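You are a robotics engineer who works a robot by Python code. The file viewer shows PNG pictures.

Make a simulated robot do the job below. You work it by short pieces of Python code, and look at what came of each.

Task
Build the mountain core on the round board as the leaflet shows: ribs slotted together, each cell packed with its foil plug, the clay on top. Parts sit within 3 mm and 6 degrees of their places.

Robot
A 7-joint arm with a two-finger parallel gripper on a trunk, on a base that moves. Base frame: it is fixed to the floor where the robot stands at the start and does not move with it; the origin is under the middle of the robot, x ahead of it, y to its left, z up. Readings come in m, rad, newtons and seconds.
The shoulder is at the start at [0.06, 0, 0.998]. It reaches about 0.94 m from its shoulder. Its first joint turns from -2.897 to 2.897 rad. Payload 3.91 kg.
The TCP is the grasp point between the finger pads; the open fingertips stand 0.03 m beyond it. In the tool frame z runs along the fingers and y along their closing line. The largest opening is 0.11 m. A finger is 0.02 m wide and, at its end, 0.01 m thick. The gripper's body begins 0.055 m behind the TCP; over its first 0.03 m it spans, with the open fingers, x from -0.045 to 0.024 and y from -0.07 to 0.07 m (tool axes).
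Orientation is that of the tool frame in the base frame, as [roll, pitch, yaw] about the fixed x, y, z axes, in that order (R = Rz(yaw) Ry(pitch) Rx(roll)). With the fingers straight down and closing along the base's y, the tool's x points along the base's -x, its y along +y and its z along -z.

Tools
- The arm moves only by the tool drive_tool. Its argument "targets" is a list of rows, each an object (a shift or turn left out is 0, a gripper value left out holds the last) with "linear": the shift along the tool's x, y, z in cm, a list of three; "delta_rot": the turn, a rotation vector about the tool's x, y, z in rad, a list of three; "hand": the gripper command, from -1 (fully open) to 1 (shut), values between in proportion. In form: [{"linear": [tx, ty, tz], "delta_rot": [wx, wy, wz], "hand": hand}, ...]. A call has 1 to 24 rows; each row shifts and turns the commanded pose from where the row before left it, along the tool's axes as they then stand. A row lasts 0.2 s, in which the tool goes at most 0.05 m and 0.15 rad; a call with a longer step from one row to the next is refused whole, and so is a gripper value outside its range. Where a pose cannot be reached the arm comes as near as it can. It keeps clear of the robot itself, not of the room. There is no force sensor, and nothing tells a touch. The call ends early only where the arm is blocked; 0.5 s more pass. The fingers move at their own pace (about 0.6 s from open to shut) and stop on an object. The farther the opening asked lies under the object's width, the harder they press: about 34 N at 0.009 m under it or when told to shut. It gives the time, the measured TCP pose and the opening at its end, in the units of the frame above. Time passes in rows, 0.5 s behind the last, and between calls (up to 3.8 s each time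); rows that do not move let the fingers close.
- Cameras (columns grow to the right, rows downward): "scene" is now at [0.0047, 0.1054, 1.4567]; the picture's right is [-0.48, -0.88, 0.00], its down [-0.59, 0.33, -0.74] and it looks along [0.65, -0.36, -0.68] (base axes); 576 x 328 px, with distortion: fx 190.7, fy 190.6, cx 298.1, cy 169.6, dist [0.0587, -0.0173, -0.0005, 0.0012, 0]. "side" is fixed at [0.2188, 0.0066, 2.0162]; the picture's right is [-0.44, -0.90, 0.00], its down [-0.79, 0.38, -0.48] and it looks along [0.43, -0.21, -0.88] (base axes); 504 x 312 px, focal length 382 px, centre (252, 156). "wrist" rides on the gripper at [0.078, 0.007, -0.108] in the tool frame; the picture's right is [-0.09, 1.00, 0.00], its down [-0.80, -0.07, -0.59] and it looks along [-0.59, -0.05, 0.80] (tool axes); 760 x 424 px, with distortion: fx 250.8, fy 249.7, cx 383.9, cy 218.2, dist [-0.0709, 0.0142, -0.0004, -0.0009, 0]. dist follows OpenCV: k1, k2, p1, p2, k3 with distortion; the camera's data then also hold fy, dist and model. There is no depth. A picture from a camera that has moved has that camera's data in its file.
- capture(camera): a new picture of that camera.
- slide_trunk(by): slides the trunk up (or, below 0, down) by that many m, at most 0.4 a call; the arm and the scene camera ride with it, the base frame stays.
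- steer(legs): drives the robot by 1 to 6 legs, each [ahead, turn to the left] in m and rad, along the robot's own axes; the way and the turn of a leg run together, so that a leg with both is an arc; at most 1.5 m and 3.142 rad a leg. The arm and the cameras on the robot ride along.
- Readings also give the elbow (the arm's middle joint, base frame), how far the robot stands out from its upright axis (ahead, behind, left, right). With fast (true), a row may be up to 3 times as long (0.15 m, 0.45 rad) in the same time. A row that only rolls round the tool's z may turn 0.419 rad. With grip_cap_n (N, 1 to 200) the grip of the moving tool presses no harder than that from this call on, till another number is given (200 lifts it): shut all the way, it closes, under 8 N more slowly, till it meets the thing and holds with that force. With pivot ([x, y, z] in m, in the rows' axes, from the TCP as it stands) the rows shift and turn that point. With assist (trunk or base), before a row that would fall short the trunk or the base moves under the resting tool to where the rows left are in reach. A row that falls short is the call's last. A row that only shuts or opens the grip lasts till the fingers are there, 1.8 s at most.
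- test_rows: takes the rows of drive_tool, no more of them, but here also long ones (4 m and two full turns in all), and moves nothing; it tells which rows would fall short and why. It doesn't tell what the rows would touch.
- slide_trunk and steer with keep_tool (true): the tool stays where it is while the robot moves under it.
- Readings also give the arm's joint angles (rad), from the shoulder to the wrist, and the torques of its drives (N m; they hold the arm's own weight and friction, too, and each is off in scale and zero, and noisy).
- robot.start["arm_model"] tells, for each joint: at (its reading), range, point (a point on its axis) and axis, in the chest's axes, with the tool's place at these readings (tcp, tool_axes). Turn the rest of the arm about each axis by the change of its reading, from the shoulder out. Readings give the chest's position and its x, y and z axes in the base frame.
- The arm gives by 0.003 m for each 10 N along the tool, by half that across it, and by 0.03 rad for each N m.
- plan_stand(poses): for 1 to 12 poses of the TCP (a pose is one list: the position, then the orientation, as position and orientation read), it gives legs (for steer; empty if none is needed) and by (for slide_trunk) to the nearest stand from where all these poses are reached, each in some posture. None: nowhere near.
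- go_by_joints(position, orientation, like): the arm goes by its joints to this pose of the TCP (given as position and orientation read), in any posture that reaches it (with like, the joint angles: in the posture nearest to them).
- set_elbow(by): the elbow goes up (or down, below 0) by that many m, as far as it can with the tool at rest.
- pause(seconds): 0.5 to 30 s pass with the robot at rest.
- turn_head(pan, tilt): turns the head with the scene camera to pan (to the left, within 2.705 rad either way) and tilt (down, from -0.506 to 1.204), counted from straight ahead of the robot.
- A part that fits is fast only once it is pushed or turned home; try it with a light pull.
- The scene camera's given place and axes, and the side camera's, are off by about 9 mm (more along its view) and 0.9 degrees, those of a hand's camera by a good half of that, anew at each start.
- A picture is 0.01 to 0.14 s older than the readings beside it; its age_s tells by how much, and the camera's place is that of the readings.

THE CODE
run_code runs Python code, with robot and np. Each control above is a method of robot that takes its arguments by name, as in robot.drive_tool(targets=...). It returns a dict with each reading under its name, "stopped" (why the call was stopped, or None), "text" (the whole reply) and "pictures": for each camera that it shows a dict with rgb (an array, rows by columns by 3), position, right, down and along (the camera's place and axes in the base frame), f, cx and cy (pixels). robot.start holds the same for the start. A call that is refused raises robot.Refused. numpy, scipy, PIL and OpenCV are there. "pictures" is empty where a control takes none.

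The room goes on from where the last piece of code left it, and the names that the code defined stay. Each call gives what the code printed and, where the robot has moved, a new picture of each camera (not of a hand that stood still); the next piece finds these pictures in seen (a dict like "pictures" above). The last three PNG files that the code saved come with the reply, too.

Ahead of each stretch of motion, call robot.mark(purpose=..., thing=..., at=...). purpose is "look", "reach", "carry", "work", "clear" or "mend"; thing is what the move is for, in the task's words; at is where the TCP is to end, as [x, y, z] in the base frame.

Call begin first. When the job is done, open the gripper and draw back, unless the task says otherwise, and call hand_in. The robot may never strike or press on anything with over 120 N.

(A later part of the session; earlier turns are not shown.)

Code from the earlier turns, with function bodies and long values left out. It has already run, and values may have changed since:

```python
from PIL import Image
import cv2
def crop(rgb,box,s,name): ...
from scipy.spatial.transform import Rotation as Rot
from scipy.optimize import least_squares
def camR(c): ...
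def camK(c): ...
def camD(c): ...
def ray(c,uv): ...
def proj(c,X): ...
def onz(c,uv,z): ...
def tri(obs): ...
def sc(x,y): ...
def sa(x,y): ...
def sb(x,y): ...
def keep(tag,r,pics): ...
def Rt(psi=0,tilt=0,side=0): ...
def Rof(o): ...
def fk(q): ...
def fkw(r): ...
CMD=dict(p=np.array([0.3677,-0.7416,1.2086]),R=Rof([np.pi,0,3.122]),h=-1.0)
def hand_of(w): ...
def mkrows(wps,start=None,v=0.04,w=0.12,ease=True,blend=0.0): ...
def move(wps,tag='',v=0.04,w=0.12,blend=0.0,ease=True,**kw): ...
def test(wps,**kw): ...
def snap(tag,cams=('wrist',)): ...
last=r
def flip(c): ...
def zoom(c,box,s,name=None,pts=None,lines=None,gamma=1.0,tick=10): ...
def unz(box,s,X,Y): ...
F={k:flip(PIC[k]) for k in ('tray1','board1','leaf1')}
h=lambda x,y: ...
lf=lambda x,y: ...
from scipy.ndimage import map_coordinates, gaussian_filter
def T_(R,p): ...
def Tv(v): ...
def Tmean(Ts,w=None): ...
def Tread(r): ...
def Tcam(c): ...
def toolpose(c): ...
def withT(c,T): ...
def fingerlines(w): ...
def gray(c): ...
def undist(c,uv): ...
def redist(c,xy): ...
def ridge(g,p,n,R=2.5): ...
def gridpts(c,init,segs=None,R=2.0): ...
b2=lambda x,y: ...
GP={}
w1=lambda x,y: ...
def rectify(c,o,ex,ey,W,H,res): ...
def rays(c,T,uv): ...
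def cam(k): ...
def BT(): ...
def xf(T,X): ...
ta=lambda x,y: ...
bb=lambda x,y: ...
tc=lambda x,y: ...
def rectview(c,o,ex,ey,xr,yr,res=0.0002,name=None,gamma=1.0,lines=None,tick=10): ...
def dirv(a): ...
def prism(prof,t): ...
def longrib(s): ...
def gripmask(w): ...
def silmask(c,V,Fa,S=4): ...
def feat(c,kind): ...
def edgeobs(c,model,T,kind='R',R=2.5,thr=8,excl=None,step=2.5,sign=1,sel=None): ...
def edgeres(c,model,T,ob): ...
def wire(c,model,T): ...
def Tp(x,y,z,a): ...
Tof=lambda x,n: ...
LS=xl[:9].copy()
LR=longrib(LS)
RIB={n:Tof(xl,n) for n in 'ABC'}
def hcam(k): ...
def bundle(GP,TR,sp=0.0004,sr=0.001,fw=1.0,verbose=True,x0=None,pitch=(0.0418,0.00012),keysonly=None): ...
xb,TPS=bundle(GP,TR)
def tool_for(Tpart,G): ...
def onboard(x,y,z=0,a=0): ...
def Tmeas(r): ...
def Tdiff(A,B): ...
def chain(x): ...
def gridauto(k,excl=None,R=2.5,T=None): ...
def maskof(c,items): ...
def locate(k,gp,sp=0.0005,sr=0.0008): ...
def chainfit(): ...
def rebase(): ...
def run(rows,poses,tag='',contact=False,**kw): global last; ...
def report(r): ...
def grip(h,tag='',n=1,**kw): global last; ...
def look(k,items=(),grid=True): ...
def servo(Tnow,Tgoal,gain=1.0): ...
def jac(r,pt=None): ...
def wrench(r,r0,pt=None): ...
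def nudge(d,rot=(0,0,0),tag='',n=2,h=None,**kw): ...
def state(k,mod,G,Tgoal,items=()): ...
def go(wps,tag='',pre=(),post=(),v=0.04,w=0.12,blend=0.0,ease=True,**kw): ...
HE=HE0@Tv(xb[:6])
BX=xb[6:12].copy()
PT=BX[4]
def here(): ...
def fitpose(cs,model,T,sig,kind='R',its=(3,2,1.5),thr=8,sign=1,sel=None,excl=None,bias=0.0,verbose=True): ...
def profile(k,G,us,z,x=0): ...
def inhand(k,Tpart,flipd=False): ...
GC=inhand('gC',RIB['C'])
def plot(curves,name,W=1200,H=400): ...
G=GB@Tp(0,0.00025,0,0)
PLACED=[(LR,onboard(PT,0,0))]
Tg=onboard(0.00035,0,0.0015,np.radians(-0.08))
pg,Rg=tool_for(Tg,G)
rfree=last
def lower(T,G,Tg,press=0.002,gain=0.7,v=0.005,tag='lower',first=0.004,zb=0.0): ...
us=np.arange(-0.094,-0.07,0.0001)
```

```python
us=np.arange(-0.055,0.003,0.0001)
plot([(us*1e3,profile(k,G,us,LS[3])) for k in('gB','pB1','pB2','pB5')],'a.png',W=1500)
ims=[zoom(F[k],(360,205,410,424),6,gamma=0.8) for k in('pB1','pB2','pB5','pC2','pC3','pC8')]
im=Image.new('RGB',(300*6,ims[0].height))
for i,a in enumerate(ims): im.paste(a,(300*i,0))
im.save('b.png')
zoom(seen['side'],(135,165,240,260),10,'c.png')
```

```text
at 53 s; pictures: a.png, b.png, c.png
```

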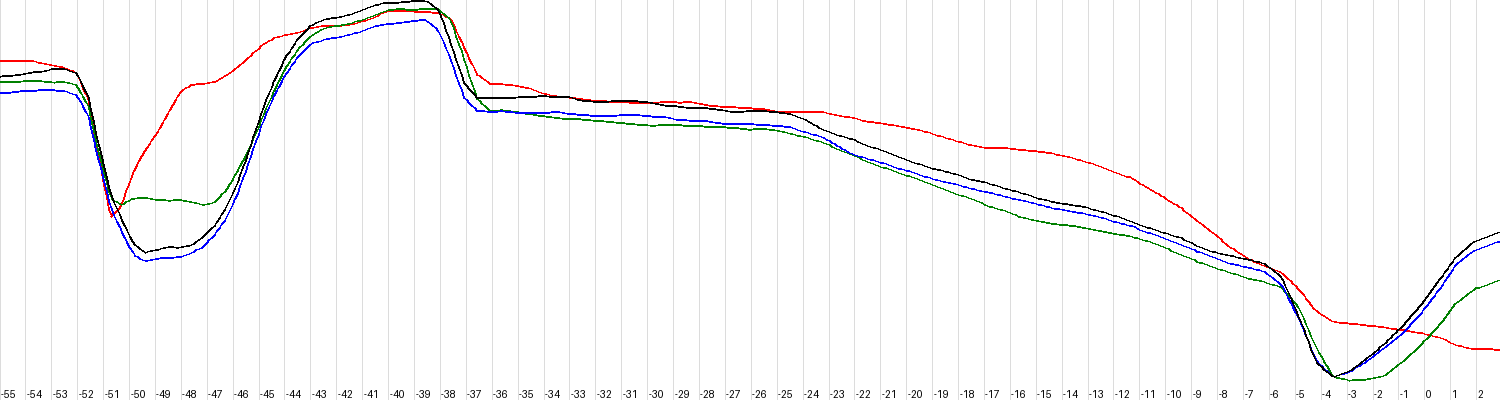

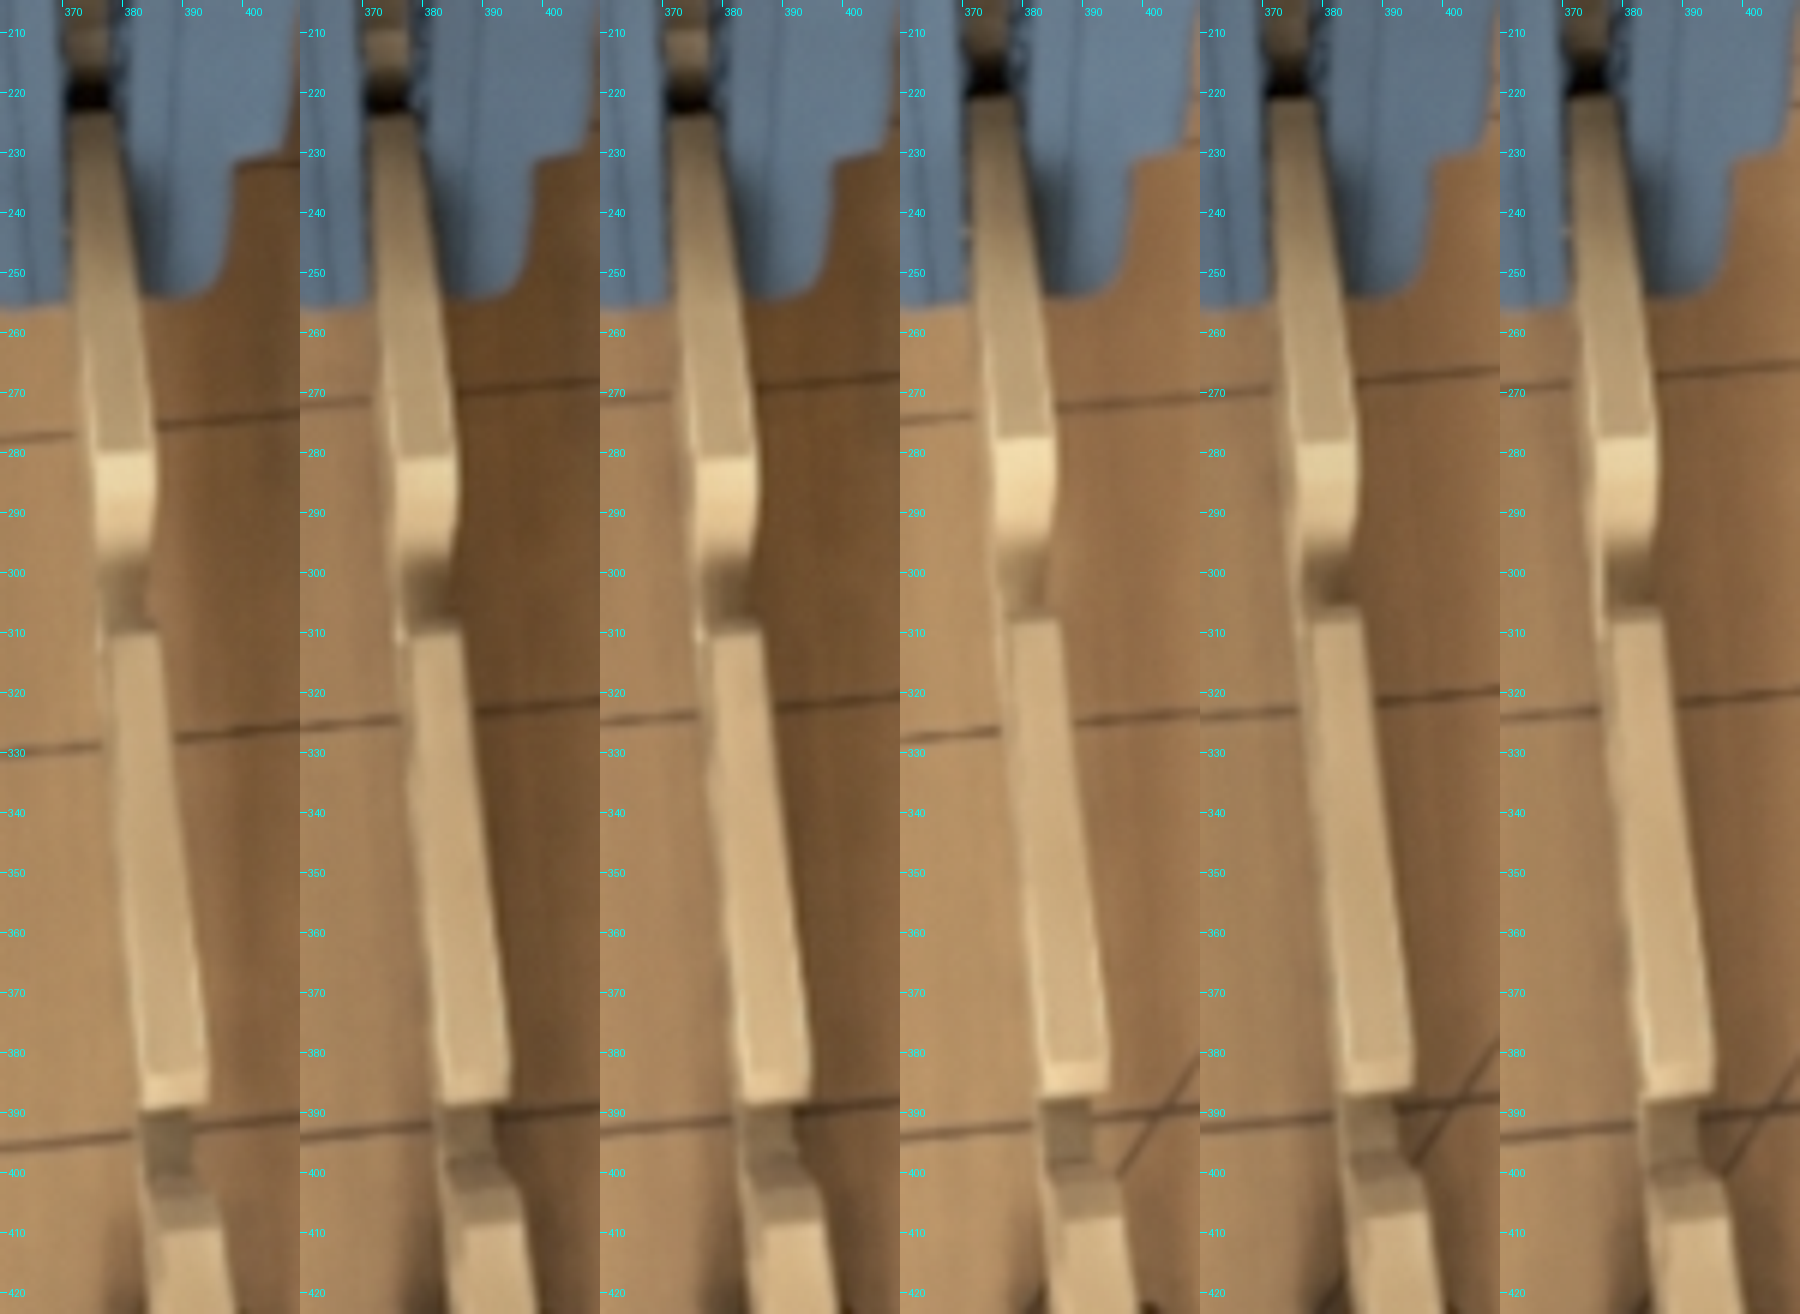

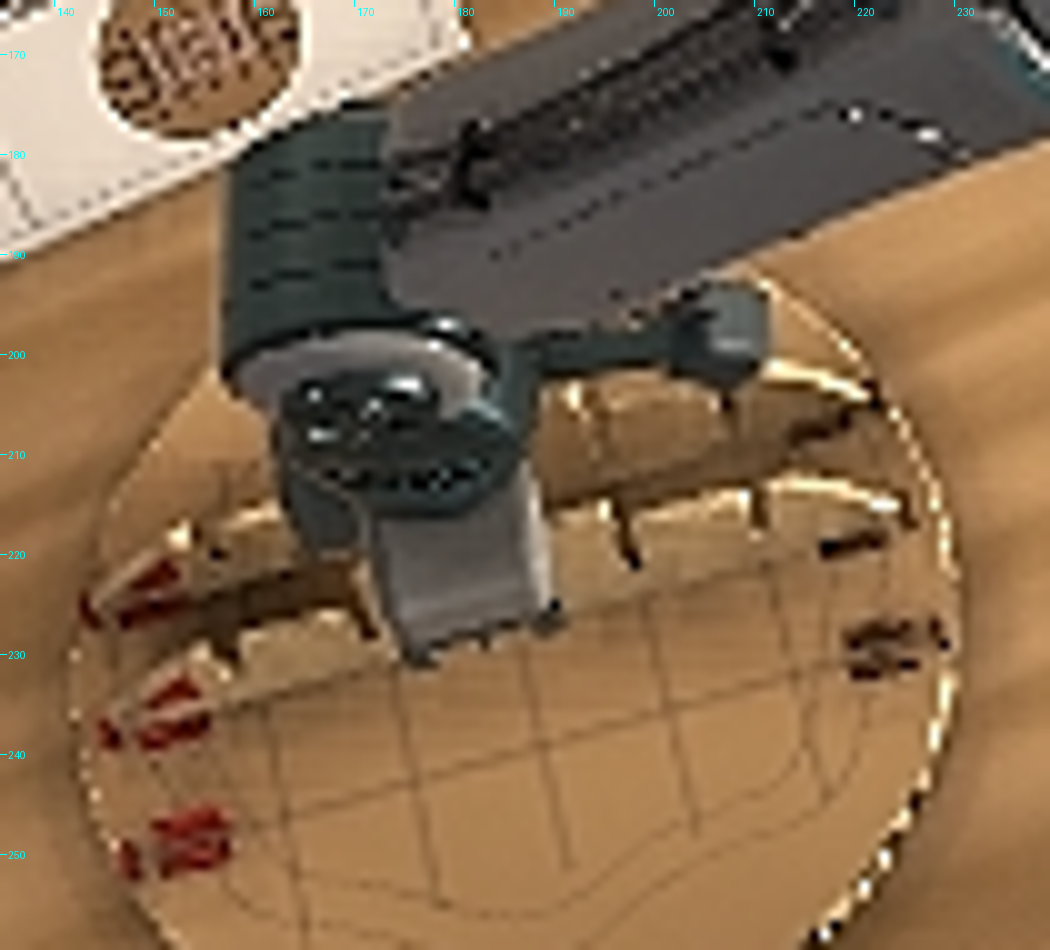

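```python
robot.mark(purpose='mend',thing='second long rib: free its red end',at=[float(a) for a in pg])
nudge([-0.2,-1.2,2.0],tag='yield',contact=True)
T=state('pB6',LR,G,Tg,PLACED);wrench(last,rfree,Tg[:3,3])
us=np.arange(-0.094,-0.03,0.0001)
plot([(us*1e3,profile(k,G,us,LS[4])) for k in('pB1','pB5','pB6')],'b.png',W=1600)
```

```text
t 53.9 pos [0.6654 0.0227 0.8923] meas-cmd [ 0.18  1.03 -0.4  -0.65  0.06  0.09] w 0.0049 stop None
   q [-0.609, 0.963, 0.487, 1.391, -0.513, 0.92, -0.188] tau [0.4, -16.51, 2.16, -3.76, 0.23, 0.26, 0.07]
locate n 100 med px 0.06 shift [ 0.23  0.52  0.94  0.02  0.   -0.01]
part - goal (mm, deg; board axes) [-0.4  -2.2   1.01 -0.77 -0.19  0.05]
force on tool (board axes) [-0.39 -0.56  2.87  0.42 -0.42  0.  ] sd [0.88 1.57 0.67 0.46 0.28 0.05]
at 54 s; pictures: scene, wrist, side, b.png
```

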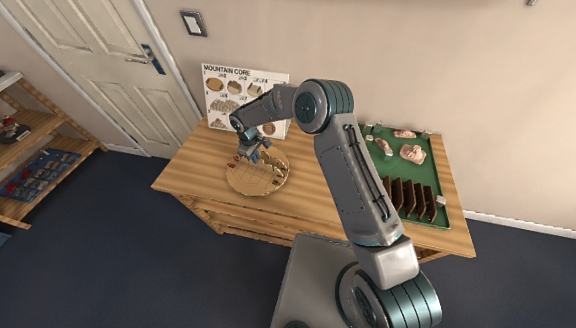

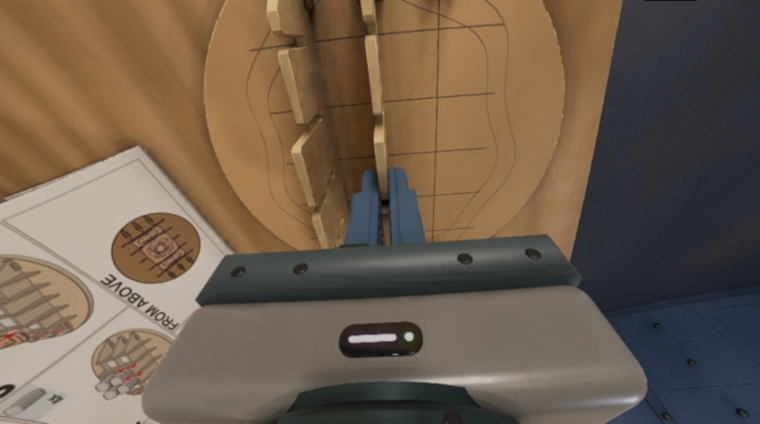

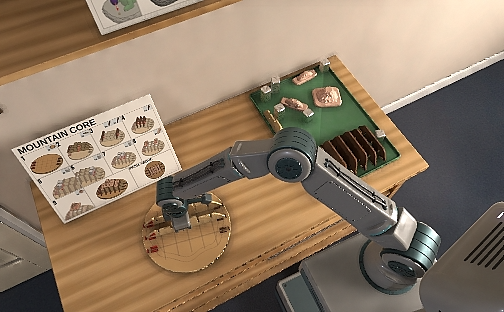

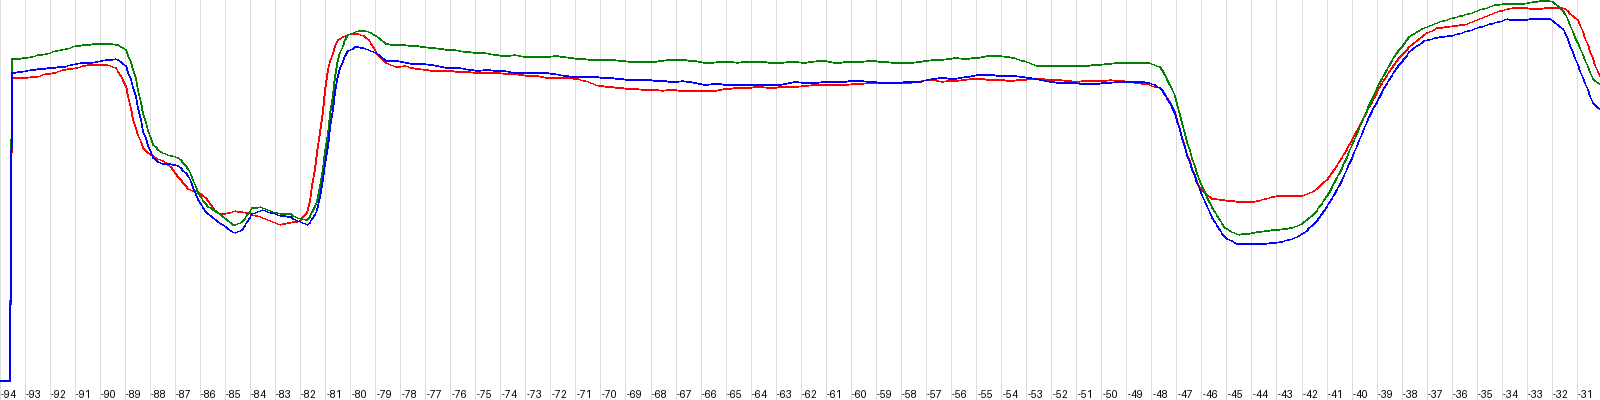

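```python
robot.mark(purpose='work',thing='second long rib: press home',at=[float(a) for a in pg])
nudge([0,0.8,-4.5],tag='press',contact=True)
T=state('pB7',LR,G,Tg,PLACED);wrench(last,rfree,Tg[:3,3])
plot([(us*1e3,profile(k,G,us,LS[4])) for k in('pB1','pB5','pB7')],'b.png',W=1600)
pa=RIB['A'][:3,3];p0=here()
for ps in (np.pi+0.0138,0.0138):
    t=test([(p0+[0,0,0.07],None,None),([0.75,-0.2,0.96],Rt((1.4+ps)/2),None),([pa[0],pa[1],0.955],Rt(ps),None),([pa[0],pa[1],0.881],None,None)])
print(last['text'])
```

```text
t 54.5 pos [0.6662 0.0233 0.8933] meas-cmd [ 0.7   0.82  3.6  -0.69  0.02  0.09] w 0.005 stop None
   q [-0.613, 0.97, 0.485, 1.384, -0.513, 0.922, -0.188] tau [0.18, -13.79, 1.57, -2.65, 0.09, 0.05, 0.06]
locate n 100 med px 0.06 shift [-0.15  0.39  0.24  0.    0.   -0.03]
part - goal (mm, deg; board axes) [-0.46 -1.55 -0.55 -0.82 -0.19  0.07]
force on tool (board axes) [-0.2  -0.95  7.95  0.36 -0.16 -0.01] sd [0.88 1.58 0.67 0.46 0.28 0.05]
20 every row is in reach
17 every row is in reach
clock: 54.5
position: [0.6662, 0.0233, 0.8933]
orientation: [-3.137, -0.009, -1.739]
width: 0.005
joint angles: [-0.613, 0.97, 0.485, 1.384, -0.513, 0.922, -0.188]
joint torques: [0.18, -13.79, 1.57, -2.65, 0.09, 0.05, 0.06]
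elbow: [0.5428, -0.2472, 1.2842]
joints allow a turn about the tool's z of: [4.189, -3.142]
trunk travel left (down, up): [-0.543, 0.067]
robot x, y, heading: [0.217, -0.4464, -0.017]
stands out: [0.497, 0.258, 0.534, 0.258]
chest position: [0.2168, -0.4455, 1.0961]
chest axes: [[0.9998, -0.0203, 0.0004], [0.0203, 0.9998, 0.0], [-0.0004, 0.0, 1.0]]
head pan, tilt: [0.248, 0.951]
at 55 s; pictures: scene, wrist, side, b.png
```

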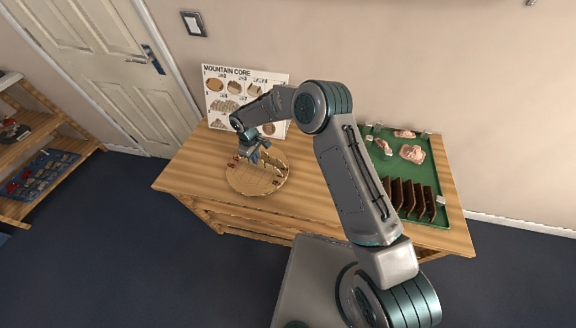

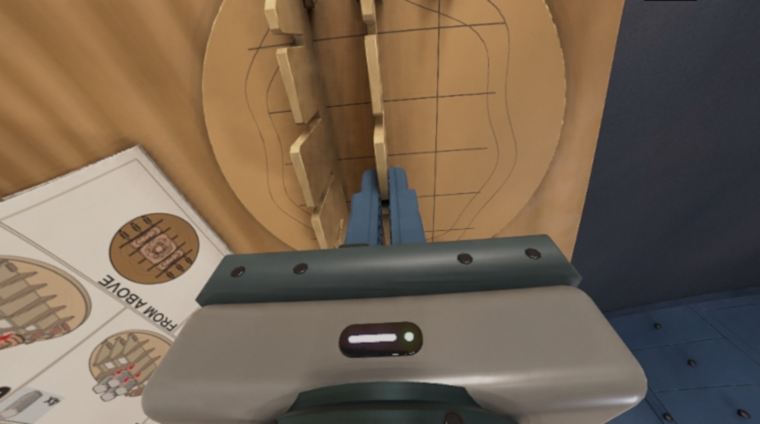

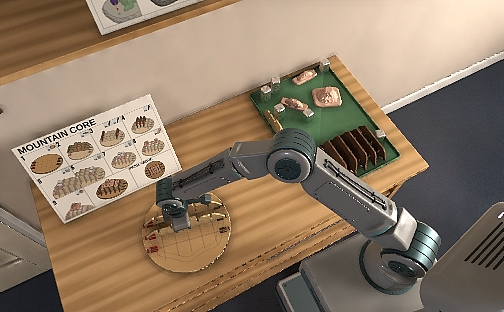

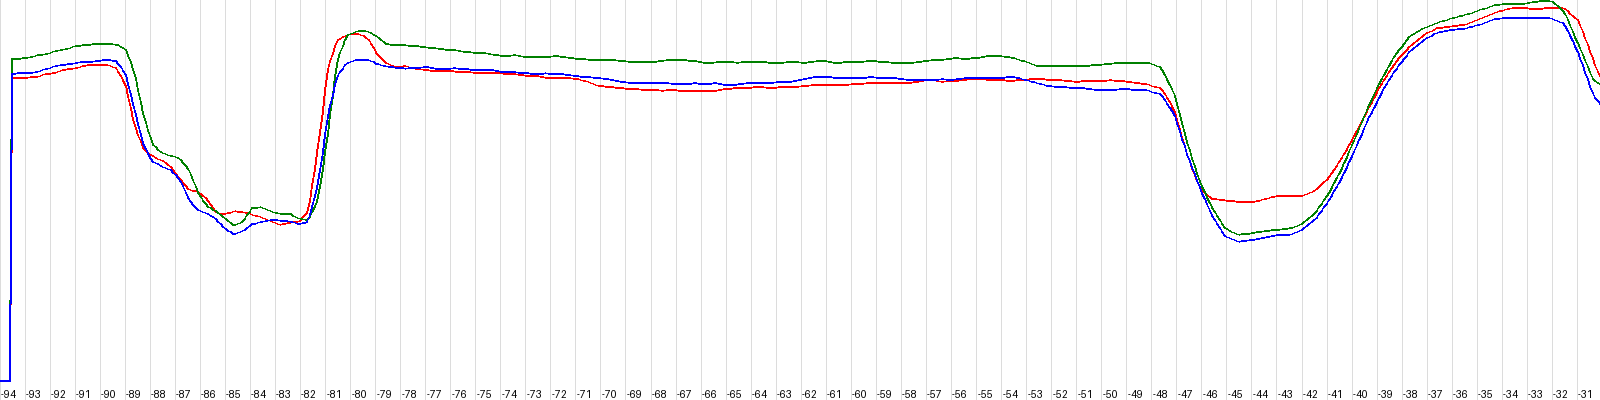

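```python
PLACED.append((LR,onboard(0,-0.0004,0)))
p0=here()
robot.mark(purpose='clear',thing='second long rib',at=[float(a) for a in p0+[0,0,0.07]])
nudge([0,0.5,3],tag='open',n=2,h=hand_of(0.024),contact=True)
robot.mark(purpose='reach',thing='third long rib',at=[float(pa[0]),float(pa[1]),0.881])
p0=here();RA=Rt(np.pi+0.0138)
go([(p0+[0,0,0.06],None,None),([pa[0],pa[1],0.955],RA,hand_of(0.026)),([pa[0],pa[1],0.881],RA,None)],'toA',v=[0.035,0.048,0.025],w=0.14,blend=0.5)
F['dA']=flip(snap('dA'));c=cam('dA')
G=fitpose([hcam('dA')],LR,np.linalg.inv(toolpose(F['dA']))@RIB['A'],[.002,.002,0,0,.002,.01]);print(G)
zoom(c,(300,165,470,424),4,'a.png',lines=wire(hcam('dA'),LR,G))
```

```text
t 55.3 pos [0.6662 0.0242 0.8902] meas-cmd [ 1.1   0.97 -1.45 -0.18  0.23  0.05] w 0.0245 stop None
   q [-0.607, 0.969, 0.489, 1.389, -0.511, 0.911, -0.19] tau [0.78, -18.25, 3.22, -4.55, 0.06, 0.0, -0.03]
toA rows 19
t 59.5 pos [ 0.8356 -0.4121  0.8801] meas-cmd [ 0.27  0.01 -2.04  0.    0.07 -0.18] w 0.0254 stop None
   q [0.459, 1.023, 0.833, 1.613, -0.904, 0.932, -2.464] tau [0.2, -16.63, 5.22, -3.47, 0.08, 0.14, -0.03]
fit n [179] med 0.11 d mm [ 2.14 -0.78  0.  ] deg [ 0.   -0.26  0.4 ] sd [0.04 0.12 0.  ] [0.   0.05 0.04]
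[[-0.0104 -0.9999 -0.0016  0.0008]
 [-0.9999  0.0104  0.0043 -0.0021]
 [-0.0043  0.0017 -1.      0.0732]
 [ 0.      0.      0.      1.    ]]
at 60 s; pictures: scene, wrist, side, a.png
```

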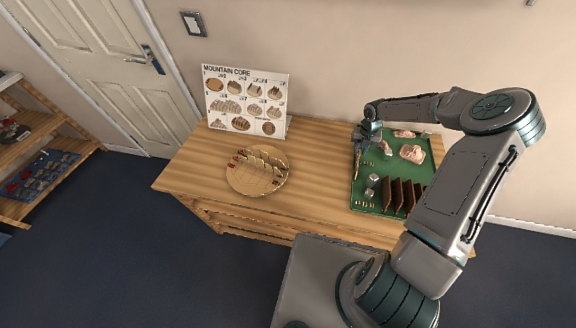

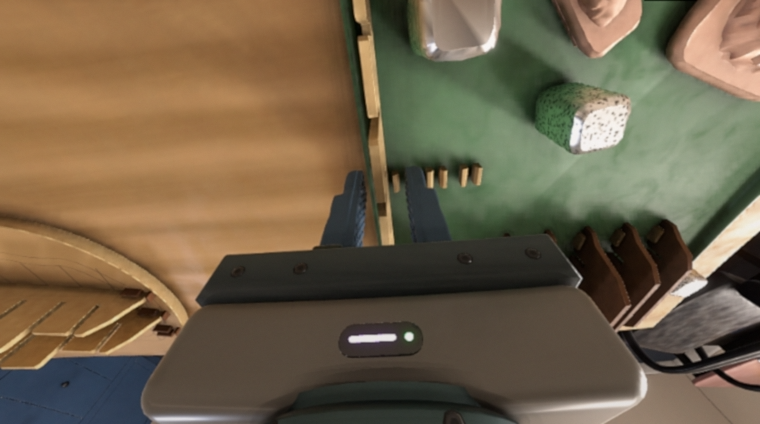

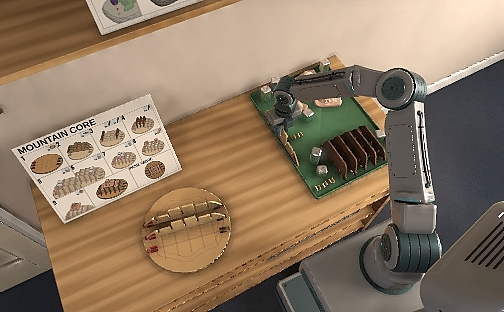

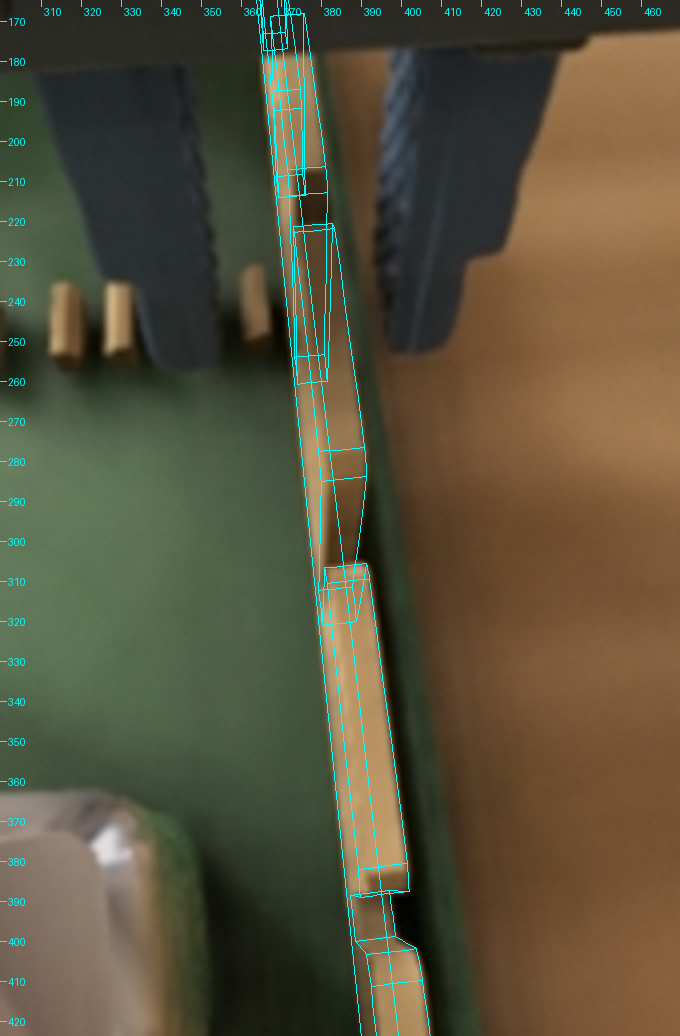

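```python
RIB['A']=toolpose(F['dA'])@G
def centre_close(dx,dy,dyaw,wmid,tag,dz=0.0,h=1.0,**kw):
    """trim in the tool frame while the fingers narrow, then shut"""
    rebase();R=CMD['R'];p=CMD['p']+R@np.array([dx,dy,dz]);Rn=R@Rot.from_euler('z',dyaw).as_matrix()
    go([(p,Rn,hand_of(wmid))],tag,v=max(np.linalg.norm([dx,dy,dz]),1e-4)/2*1.001,ease=False,post=(h,),**kw)
centre_close(0,-0.0022,-0.0104,0.014,'closeA')
F['gA']=flip(snap('gA'))
GA=inhand('gA',RIB['A']);print(GA)
fitpose([hcam('gA')],LR,GA,[.002,.002,0,0,.005,.01])
us=np.arange(-0.094,-0.07,0.0001)
plot([(us*1e3,profile(k,G_,us,LS[4])) for k,G_ in(('gC',GC),('gA',GA))],'a.png')
```

```text
closeA rows 3
t 60.4 pos [ 0.8354 -0.4104  0.8807] meas-cmd [ 0.12 -0.45 -1.23 -0.02  0.03  0.17] w 0.0044 stop None
   q [0.457, 1.023, 0.836, 1.613, -0.906, 0.935, -2.475] tau [0.5, -16.35, 4.97, -3.01, 0.06, -0.02, 0.03]
[[ 0.     -1.     -0.      0.0004]
 [-1.      0.     -0.      0.    ]
 [ 0.      0.     -1.      0.0738]
 [ 0.      0.      0.      1.    ]]
fit n [129] med 0.13 d mm [ 0.06 -0.13  0.  ] deg [ 0.   -0.46 -0.01] sd [0.08 0.19 0.  ] [0.   0.06 0.07]
at 60 s; pictures: scene, wrist, side, a.png
```

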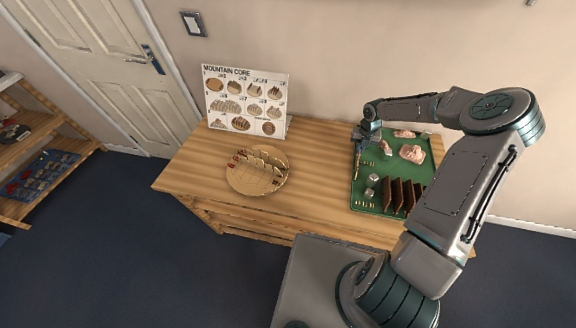

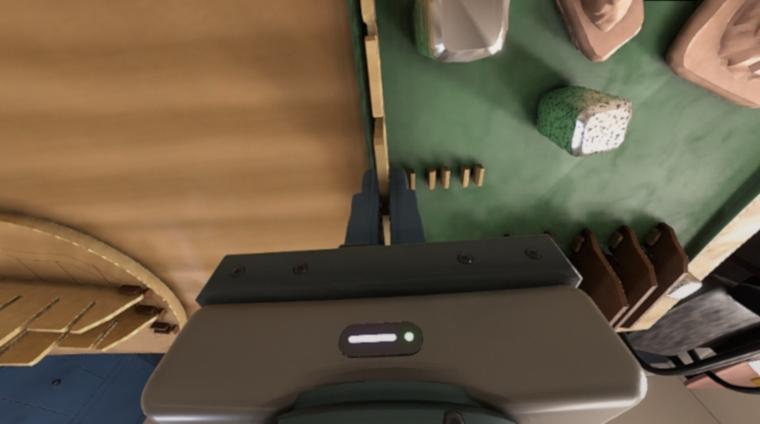

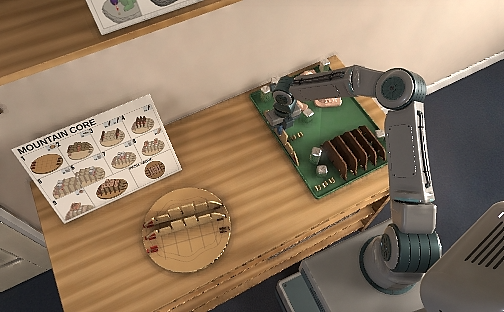

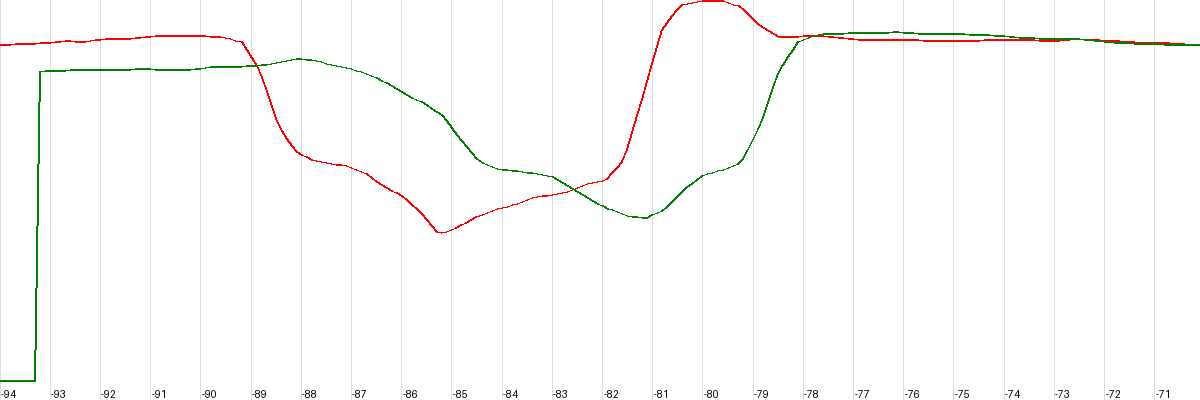

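```python
G=GA
Tg=onboard(-PT+0.0001,-0.0004,0.0012,np.radians(-0.1));pg,Rg=tool_for(Tg,G)
robot.mark(purpose='carry',thing='third long rib',at=[float(a) for a in pg])
p0=here()
go([([p0[0],p0[1],0.988],None,None),([pg[0],pg[1],0.988],Rg,None),(pg+[0,0,0.03],Rg,None),(pg+[0,0,0.012],Rg,None)],'carryA',v=[0.035,0.048,0.035,0.012],w=0.145,blend=0.6)
T=state('pA1',LR,G,Tg,PLACED);rfree=last
us=np.arange(-0.094,-0.03,0.0001)
plot([(us*1e3,profile(k,G_,us,LS[4])) for k,G_ in(('pC2',GC),('pA1',GA))],'b.png',W=1600)
k='pA1';zoom(hcam(k),(270,165,560,424),4,'a.png',lines=wire(hcam(k),LR,G)+wire(cam(k),*PLACED[0])+wire(cam(k),*PLACED[1]),pts=[p for _,_,p in GP[k]])
```

```text
carryA rows 20
t 64.9 pos [0.6246 0.0291 0.903 ] meas-cmd [-0.19 -1.21  0.68  0.26  0.11  0.17] w 0.0044 stop None
   q [-0.637, 0.911, 0.51, 1.484, -0.518, 0.88, -0.11] tau [0.19, -17.63, 3.0, -4.86, 0.07, 0.11, 0.07]
locate n 47 med px 0.05 shift [ 0.02  0.14 -0.2   0.    0.   -0.01]
part - goal (mm, deg; board axes) [ 0.33 -0.05 12.34  0.27  0.16  0.16]
at 65 s; pictures: scene, wrist, side, b.png, a.png
```

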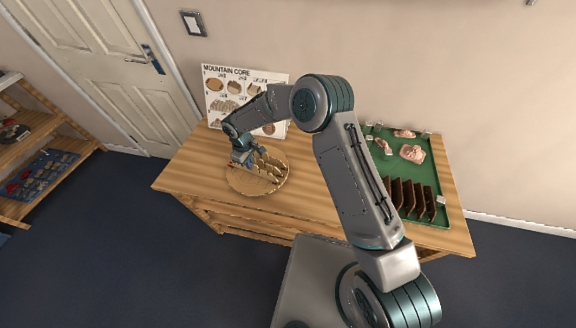

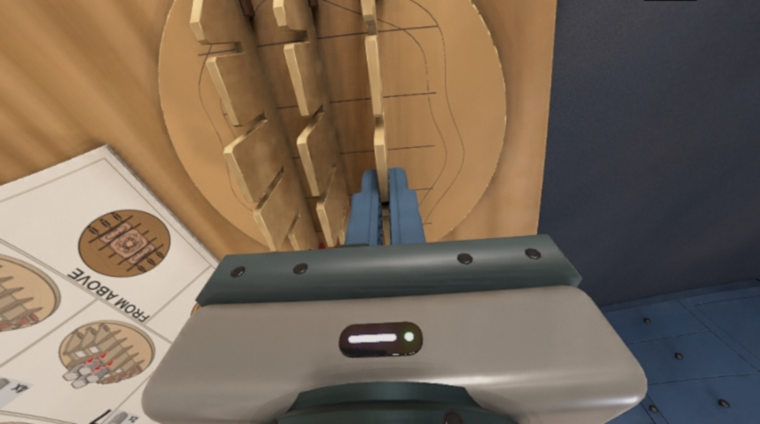

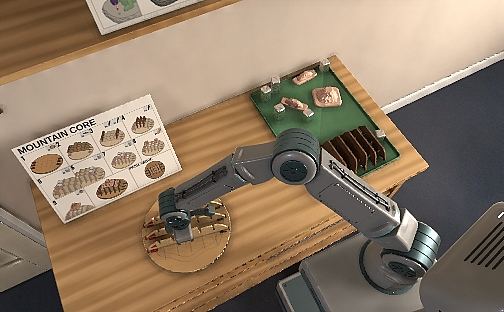

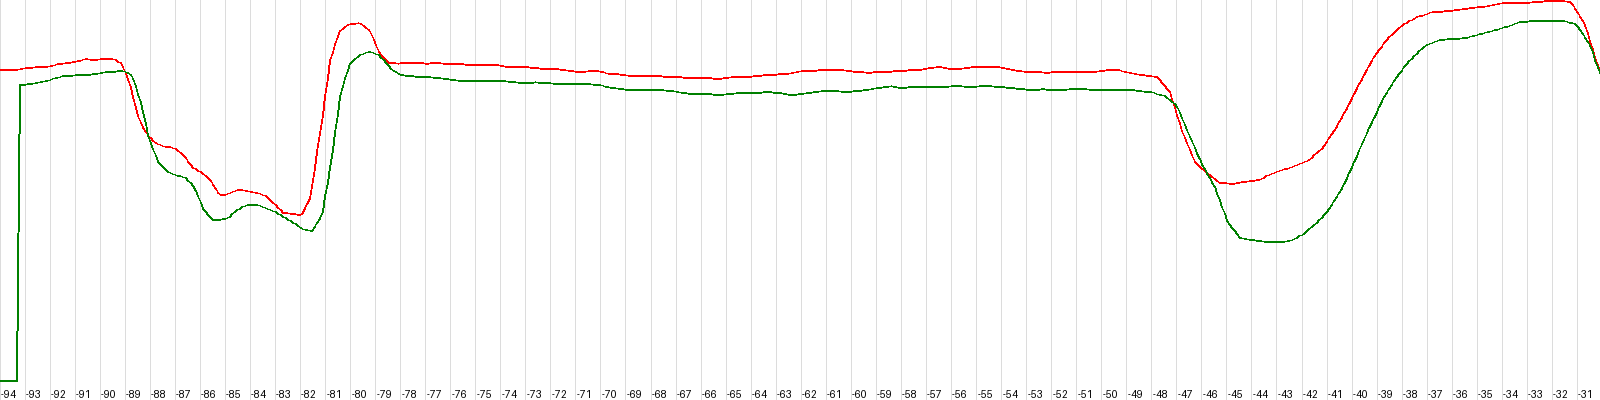

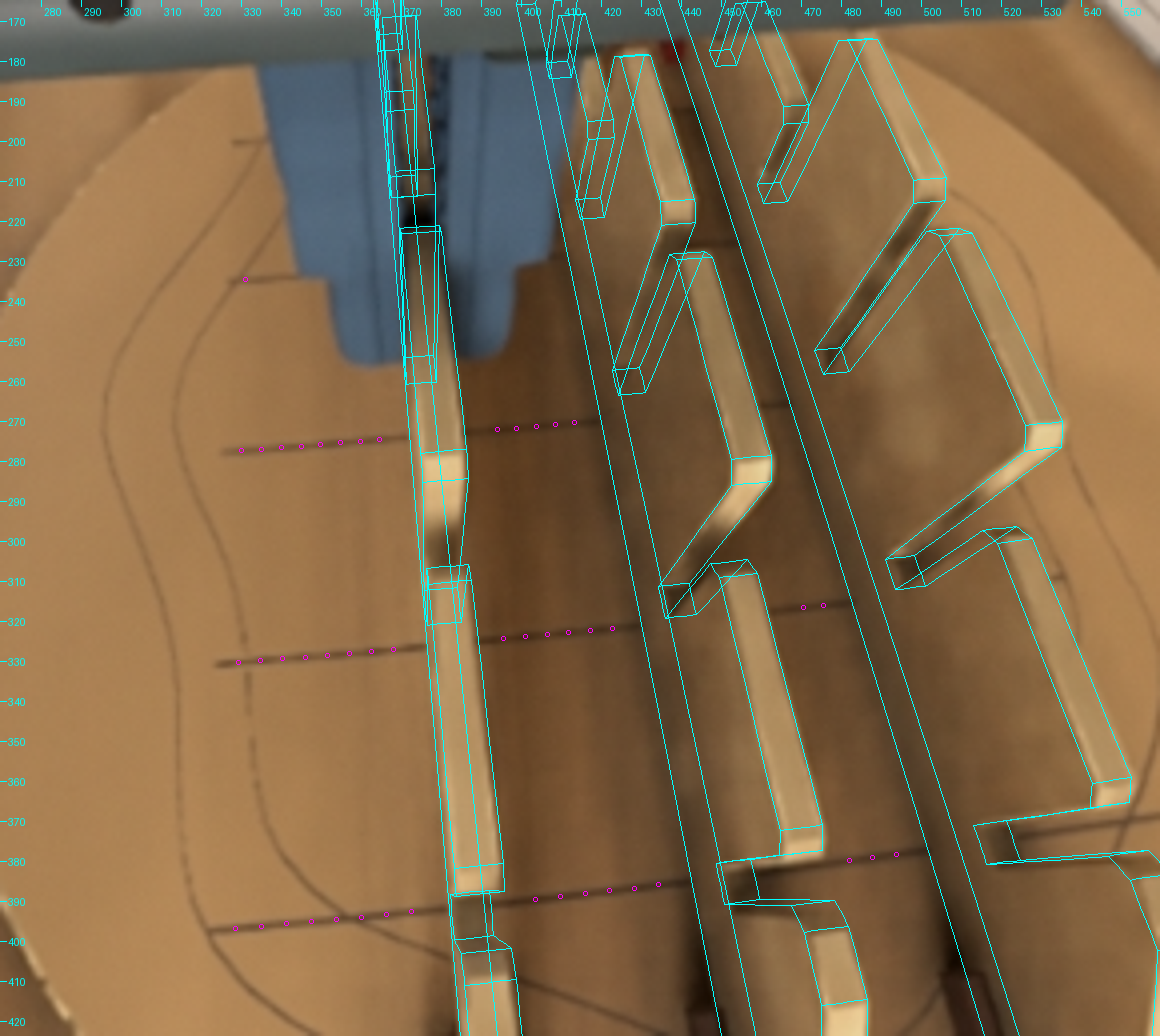

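```python
G=GA@Tp(0,0.0004,0,0)
# rough outer contour from the top view (mm; picture right = -y, up = +x)
pts=np.array([(-82,70),(-60,90),(-42,103),(-25,106),(0,99),(25,94.5),(50,95),(70,87),(85,73),(100,56),(120,25),(126,-10),(118,-35),(104,-52),(90,-77),(75,-86),(45,-89.5),(20,-98),(0,-106),(-15,-108.5),(-40,-101),(-70,-82),(-90,-72.5),(-104,-58),(-112,-32),(-120,-12),(-122,20),(-102,58)])*PT/0.0414/1e3
xy=np.c_[pts[:,1],-pts[:,0]];th=np.arctan2(xy[:,1],xy[:,0]);rr=np.hypot(*xy.T)
def FB(t,n): return np.c_[np.ones(len(t)),np.array([f(k*t) for k in range(1,n+1) for f in(np.cos,np.sin)]).T]
NF=9
co=np.linalg.lstsq(FB(th,7),rr,rcond=None)[0];co=np.r_[co,np.zeros(2*NF-14)];CO=[co,co*0.857]
def curvepts(co,t):
    r=FB(t,NF)@co;r2=FB(t+1e-3,NF)@co;P_=np.c_[r*np.cos(t),r*np.sin(t)];d=np.c_[r2*np.cos(t+1e-3),r2*np.sin(t+1e-3)]-P_;d/=np.linalg.norm(d,axis=1)[:,None];return P_,d
CLIPS=[(prism([(s*0.098,0),(s*0.098,0.011),(s*0.135,0.011),(s*0.135,0)],0.018),(j,)) for s in(1,-1) for j in(-1,0,1)]
def curveobs(c,excl=None,R=2.5,stp=0.03):
    g=gaussian_filter(gray(c),0.5);bt=BT();out=[]
    ex=gripmask(c['last']['width'])|maskof(c,[(m,onboard(j[0]*PT,0)) for m,j in CLIPS])
    if excl is not None: ex=ex|excl
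    ex=cv2.dilate(ex,np.ones((7,7),np.uint8))
    for i,co in enumerate(CO):
        P_,D=curvepts(co,np.arange(-np.pi,np.pi,stp))
        for X,d in zip(P_,D):
            if (abs(X[0])<0.087 and abs(X[1]/PT-round(X[1]/PT))<0.08 and abs(X[1])<0.09) or abs(X[0]/PT-round(X[0]/PT))<0.07 and abs(X[0])<0.05 and abs(X[1])>0.08: continue
            p,q=proj(c,xf(bt,[[*X,0],[*(X+d*1e-4),0]]));e=(q-p)/np.linalg.norm(q-p);n=np.array([-e[1],e[0]])
            if not(5<p[0]<754 and 5<p[1]<418) or ex[int(p[1]),int(p[0])]: continue
            pp,s,val=ridge(g,p,n,R)
            if s>2.5 and val>50 and np.linalg.norm(pp-p)<R-0.15: out.append((i,X,np.array([-d[1],d[0]]),pp))
    return out
ks=['board1','board2','pC1','pC2','pC7'];Bi=np.linalg.inv(BT())
for it in range(4):
    D=[[],[]]
    for k in ks:
        c=cam(k);ob=curveobs(c,maskof(c,[(LR,TPS[k]@GC)]) if k[0]=='p' else None,R=3.5 if it<2 else 2)
        for i,X,n,pp in ob: D[i].append(xf(Bi,onz(c,pp,BX[2]))[:2])
    for i in(0,1):
        d=np.array(D[i]);t=np.arctan2(d[:,1],d[:,0]);r_=np.hypot(*d.T);A=FB(t,NF);c0=CO[i].copy()
        s=least_squares(lambda c:np.r_[(A@c-r_)/0.0002,(c-c0)/0.002],c0,loss='cauchy',x_scale=0.001);CO[i]=s.x;print(it,i,len(d),np.median(abs(A@s.x-r_))*1e3)
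print(np.round(CO[0]*1e3,2),np.round(CO[1]*1e3,2))
def locate(k,gp,cp=(),sp=0.0006,sr=0.0008):
    T0=toolpose(F[k]);Bi=np.linalg.inv(BT())
    N=np.array([[1.,0] if a==0 else [0,1.] for a,_,_ in gp]+[n for _,_,n,_ in cp]).reshape(-1,2);v=np.array([b*PT for _,b,_ in gp]+[X@n for _,X,n,_ in cp])
    if len(v)<3: print('no marks');return T0
    uv=[p for _,_,p in gp]+[p for *_,p in cp];d=np.c_[undist(F[k],uv),np.ones(len(uv))]
    def f(x):
        Tc=Bi@T0@Tv(x)@HE;o=Tc[:3,3];D=d@Tc[:3,:3].T;lam=-o[2]/D[:,2];X=o+D*lam[:,None]
        return np.r_[((X[:,:2]*N).sum(1)-v)/lam*250/0.4,x[:3]/sp,x[3:]/sr]
    s=least_squares(f,np.zeros(6),x_scale=0.001,loss='soft_l1');T=T0@Tv(s.x)
    print('locate n',len(gp),len(cp),'med px',round(float(np.median(abs(s.fun)))*.4,2),'shift',np.round(Tdiff(T,T0),2));return T
CP={}
def relocate(k,items=(),held=None):
    TPS.pop(k,None)
    for R in(3,1.8):
        c=cam(k);m=maskof(c,list(items)+([(held[0],TPS.get(k,toolpose(F[k]))@held[1])] if held else []))
        GP[k]=gridauto(k,m,R=R);CP[k]=curveobs(c,m,R=R)
        import io,contextlib
        with contextlib.redirect_stdout(io.StringIO()) if R==3 else contextlib.nullcontext(): TPS[k]=locate(k,GP[k],CP[k])
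    return TPS[k]
def state(k,mod,G,Tgoal,items=(),new=True):
    if new: F[k]=flip(snap(k))
    relocate(k,items,(mod,G))
    e=Tdiff(np.linalg.inv(BT())@TPS[k]@G,np.linalg.inv(BT())@Tgoal);print('part - goal (mm, deg; board axes)',np.round(e,2));return TPS[k]
T=state('pA1',LR,G,Tg,PLACED,new=False)
k='pA1';zoom(hcam(k),(240,165,600,424),4,'a.png',pts=[p for *_,p in GP[k]+CP[k]])
```

```text
0 0 563 0.21727346351657628
0 1 553 0.17305836009126607
1 0 566 0.20674409571791452
1 1 567 0.18120785841035936
2 0 564 0.20547550323290337
2 1 574 0.17077807566621278
3 0 564 0.205118365769405
3 1 580 0.18552369553073017
[112.61  -0.14   0.4   -9.88  -0.69  -1.01   0.4    0.33   0.89   0.84   2.12   0.47  -0.9   -3.69   3.33  -0.27   0.73   0.45  -0.26] [97.2  -0.11 -0.14 -9.23  0.13 -1.01  0.56  0.85 -0.18  0.82  1.8  -0.04  0.   -3.23  2.77 -0.03  0.18  0.34 -0.17]
locate n 47 130 med px 0.11 shift [ 0.17  0.13 -0.41  0.02  0.02  0.01]
part - goal (mm, deg; board axes) [ 0.45  0.4  12.13  0.29  0.19  0.18]
at 65 s; pictures: a.png
```

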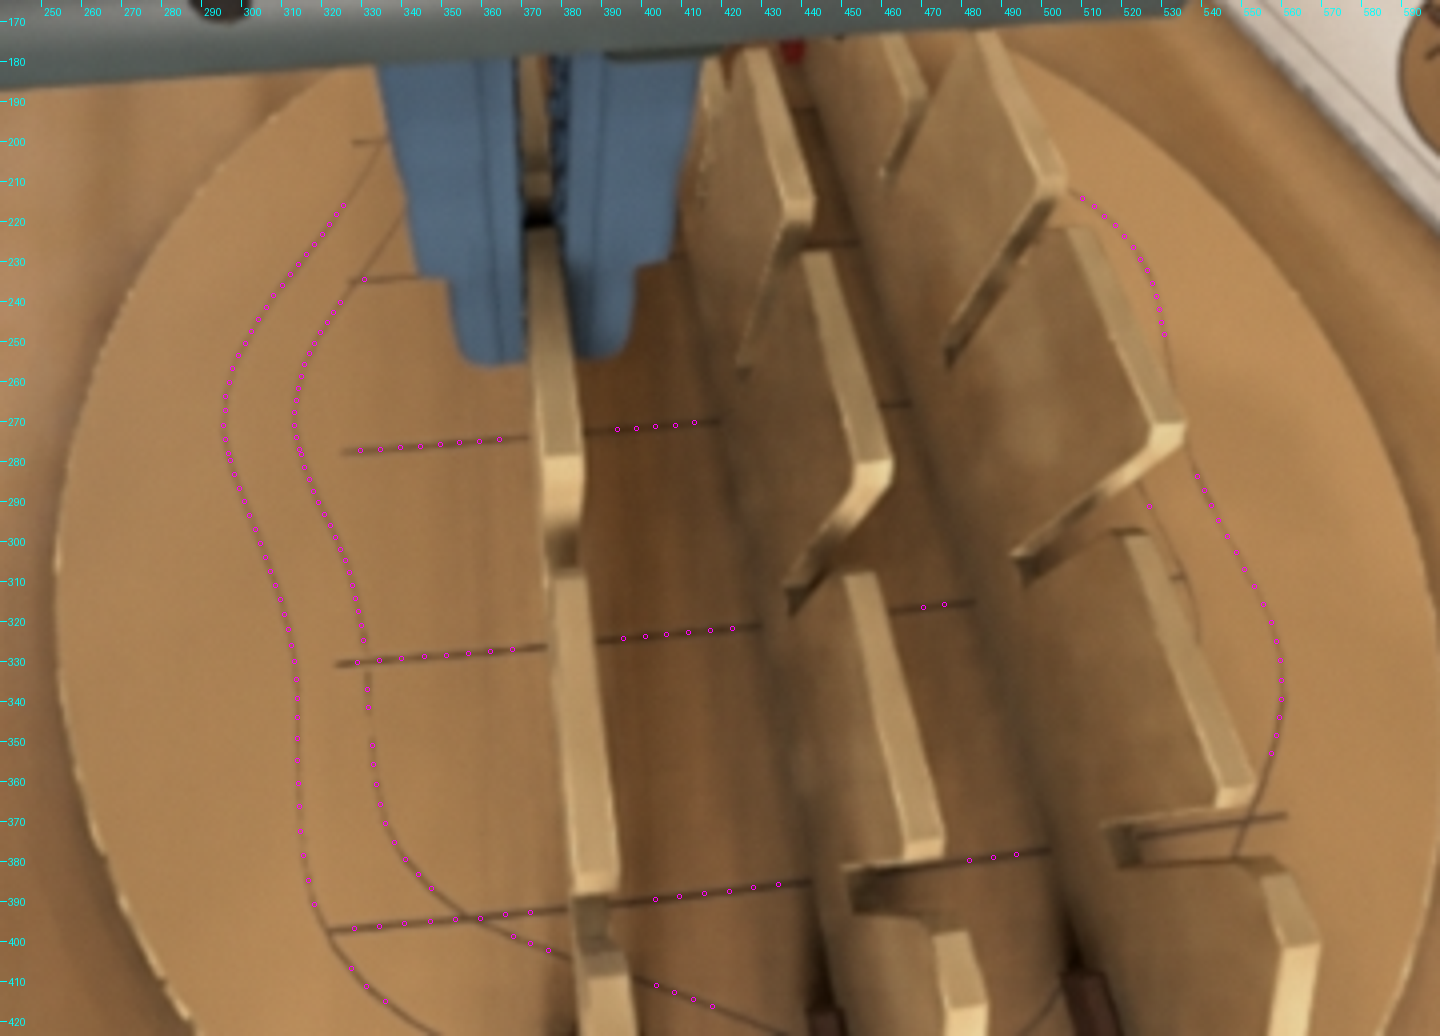

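```python
Tg=onboard(-PT+0.0000,-0.0005,0.0012,np.radians(-0.1))
lower(T,G,Tg,press=0.001,gain=1.0,v=0.004,first=0.003)
T=state('pA2',LR,G,Tg,PLACED);wrench(last,rfree,Tg[:3,3])
plot([(us*1e3,profile(k,G,us,LS[4])) for k in('pA1','pA2')],'b.png',W=1600)
```

```text
lower rows 5
t 66.2 pos [0.625  0.0312 0.8918] meas-cmd [0.35 0.2  2.15 0.46 0.06 0.33] w 0.0044 stop None
   q [-0.648, 0.929, 0.497, 1.485, -0.527, 0.86, -0.099] tau [-0.15, -16.11, 2.66, -3.83, 0.05, 0.21, 0.04]
locate n 40 115 med px 0.15 shift [-0.14  0.01 -0.69  0.02  0.01  0.06]
part - goal (mm, deg; board axes) [-0.61  0.86  0.74  0.21 -0.02  0.22]
force on tool (board axes) [ 0.84  0.68  2.64 -0.09  0.24 -0.03] sd [0.76 1.52 0.7  0.44 0.25 0.05]
at 66 s; pictures: scene, wrist, side, b.png
```

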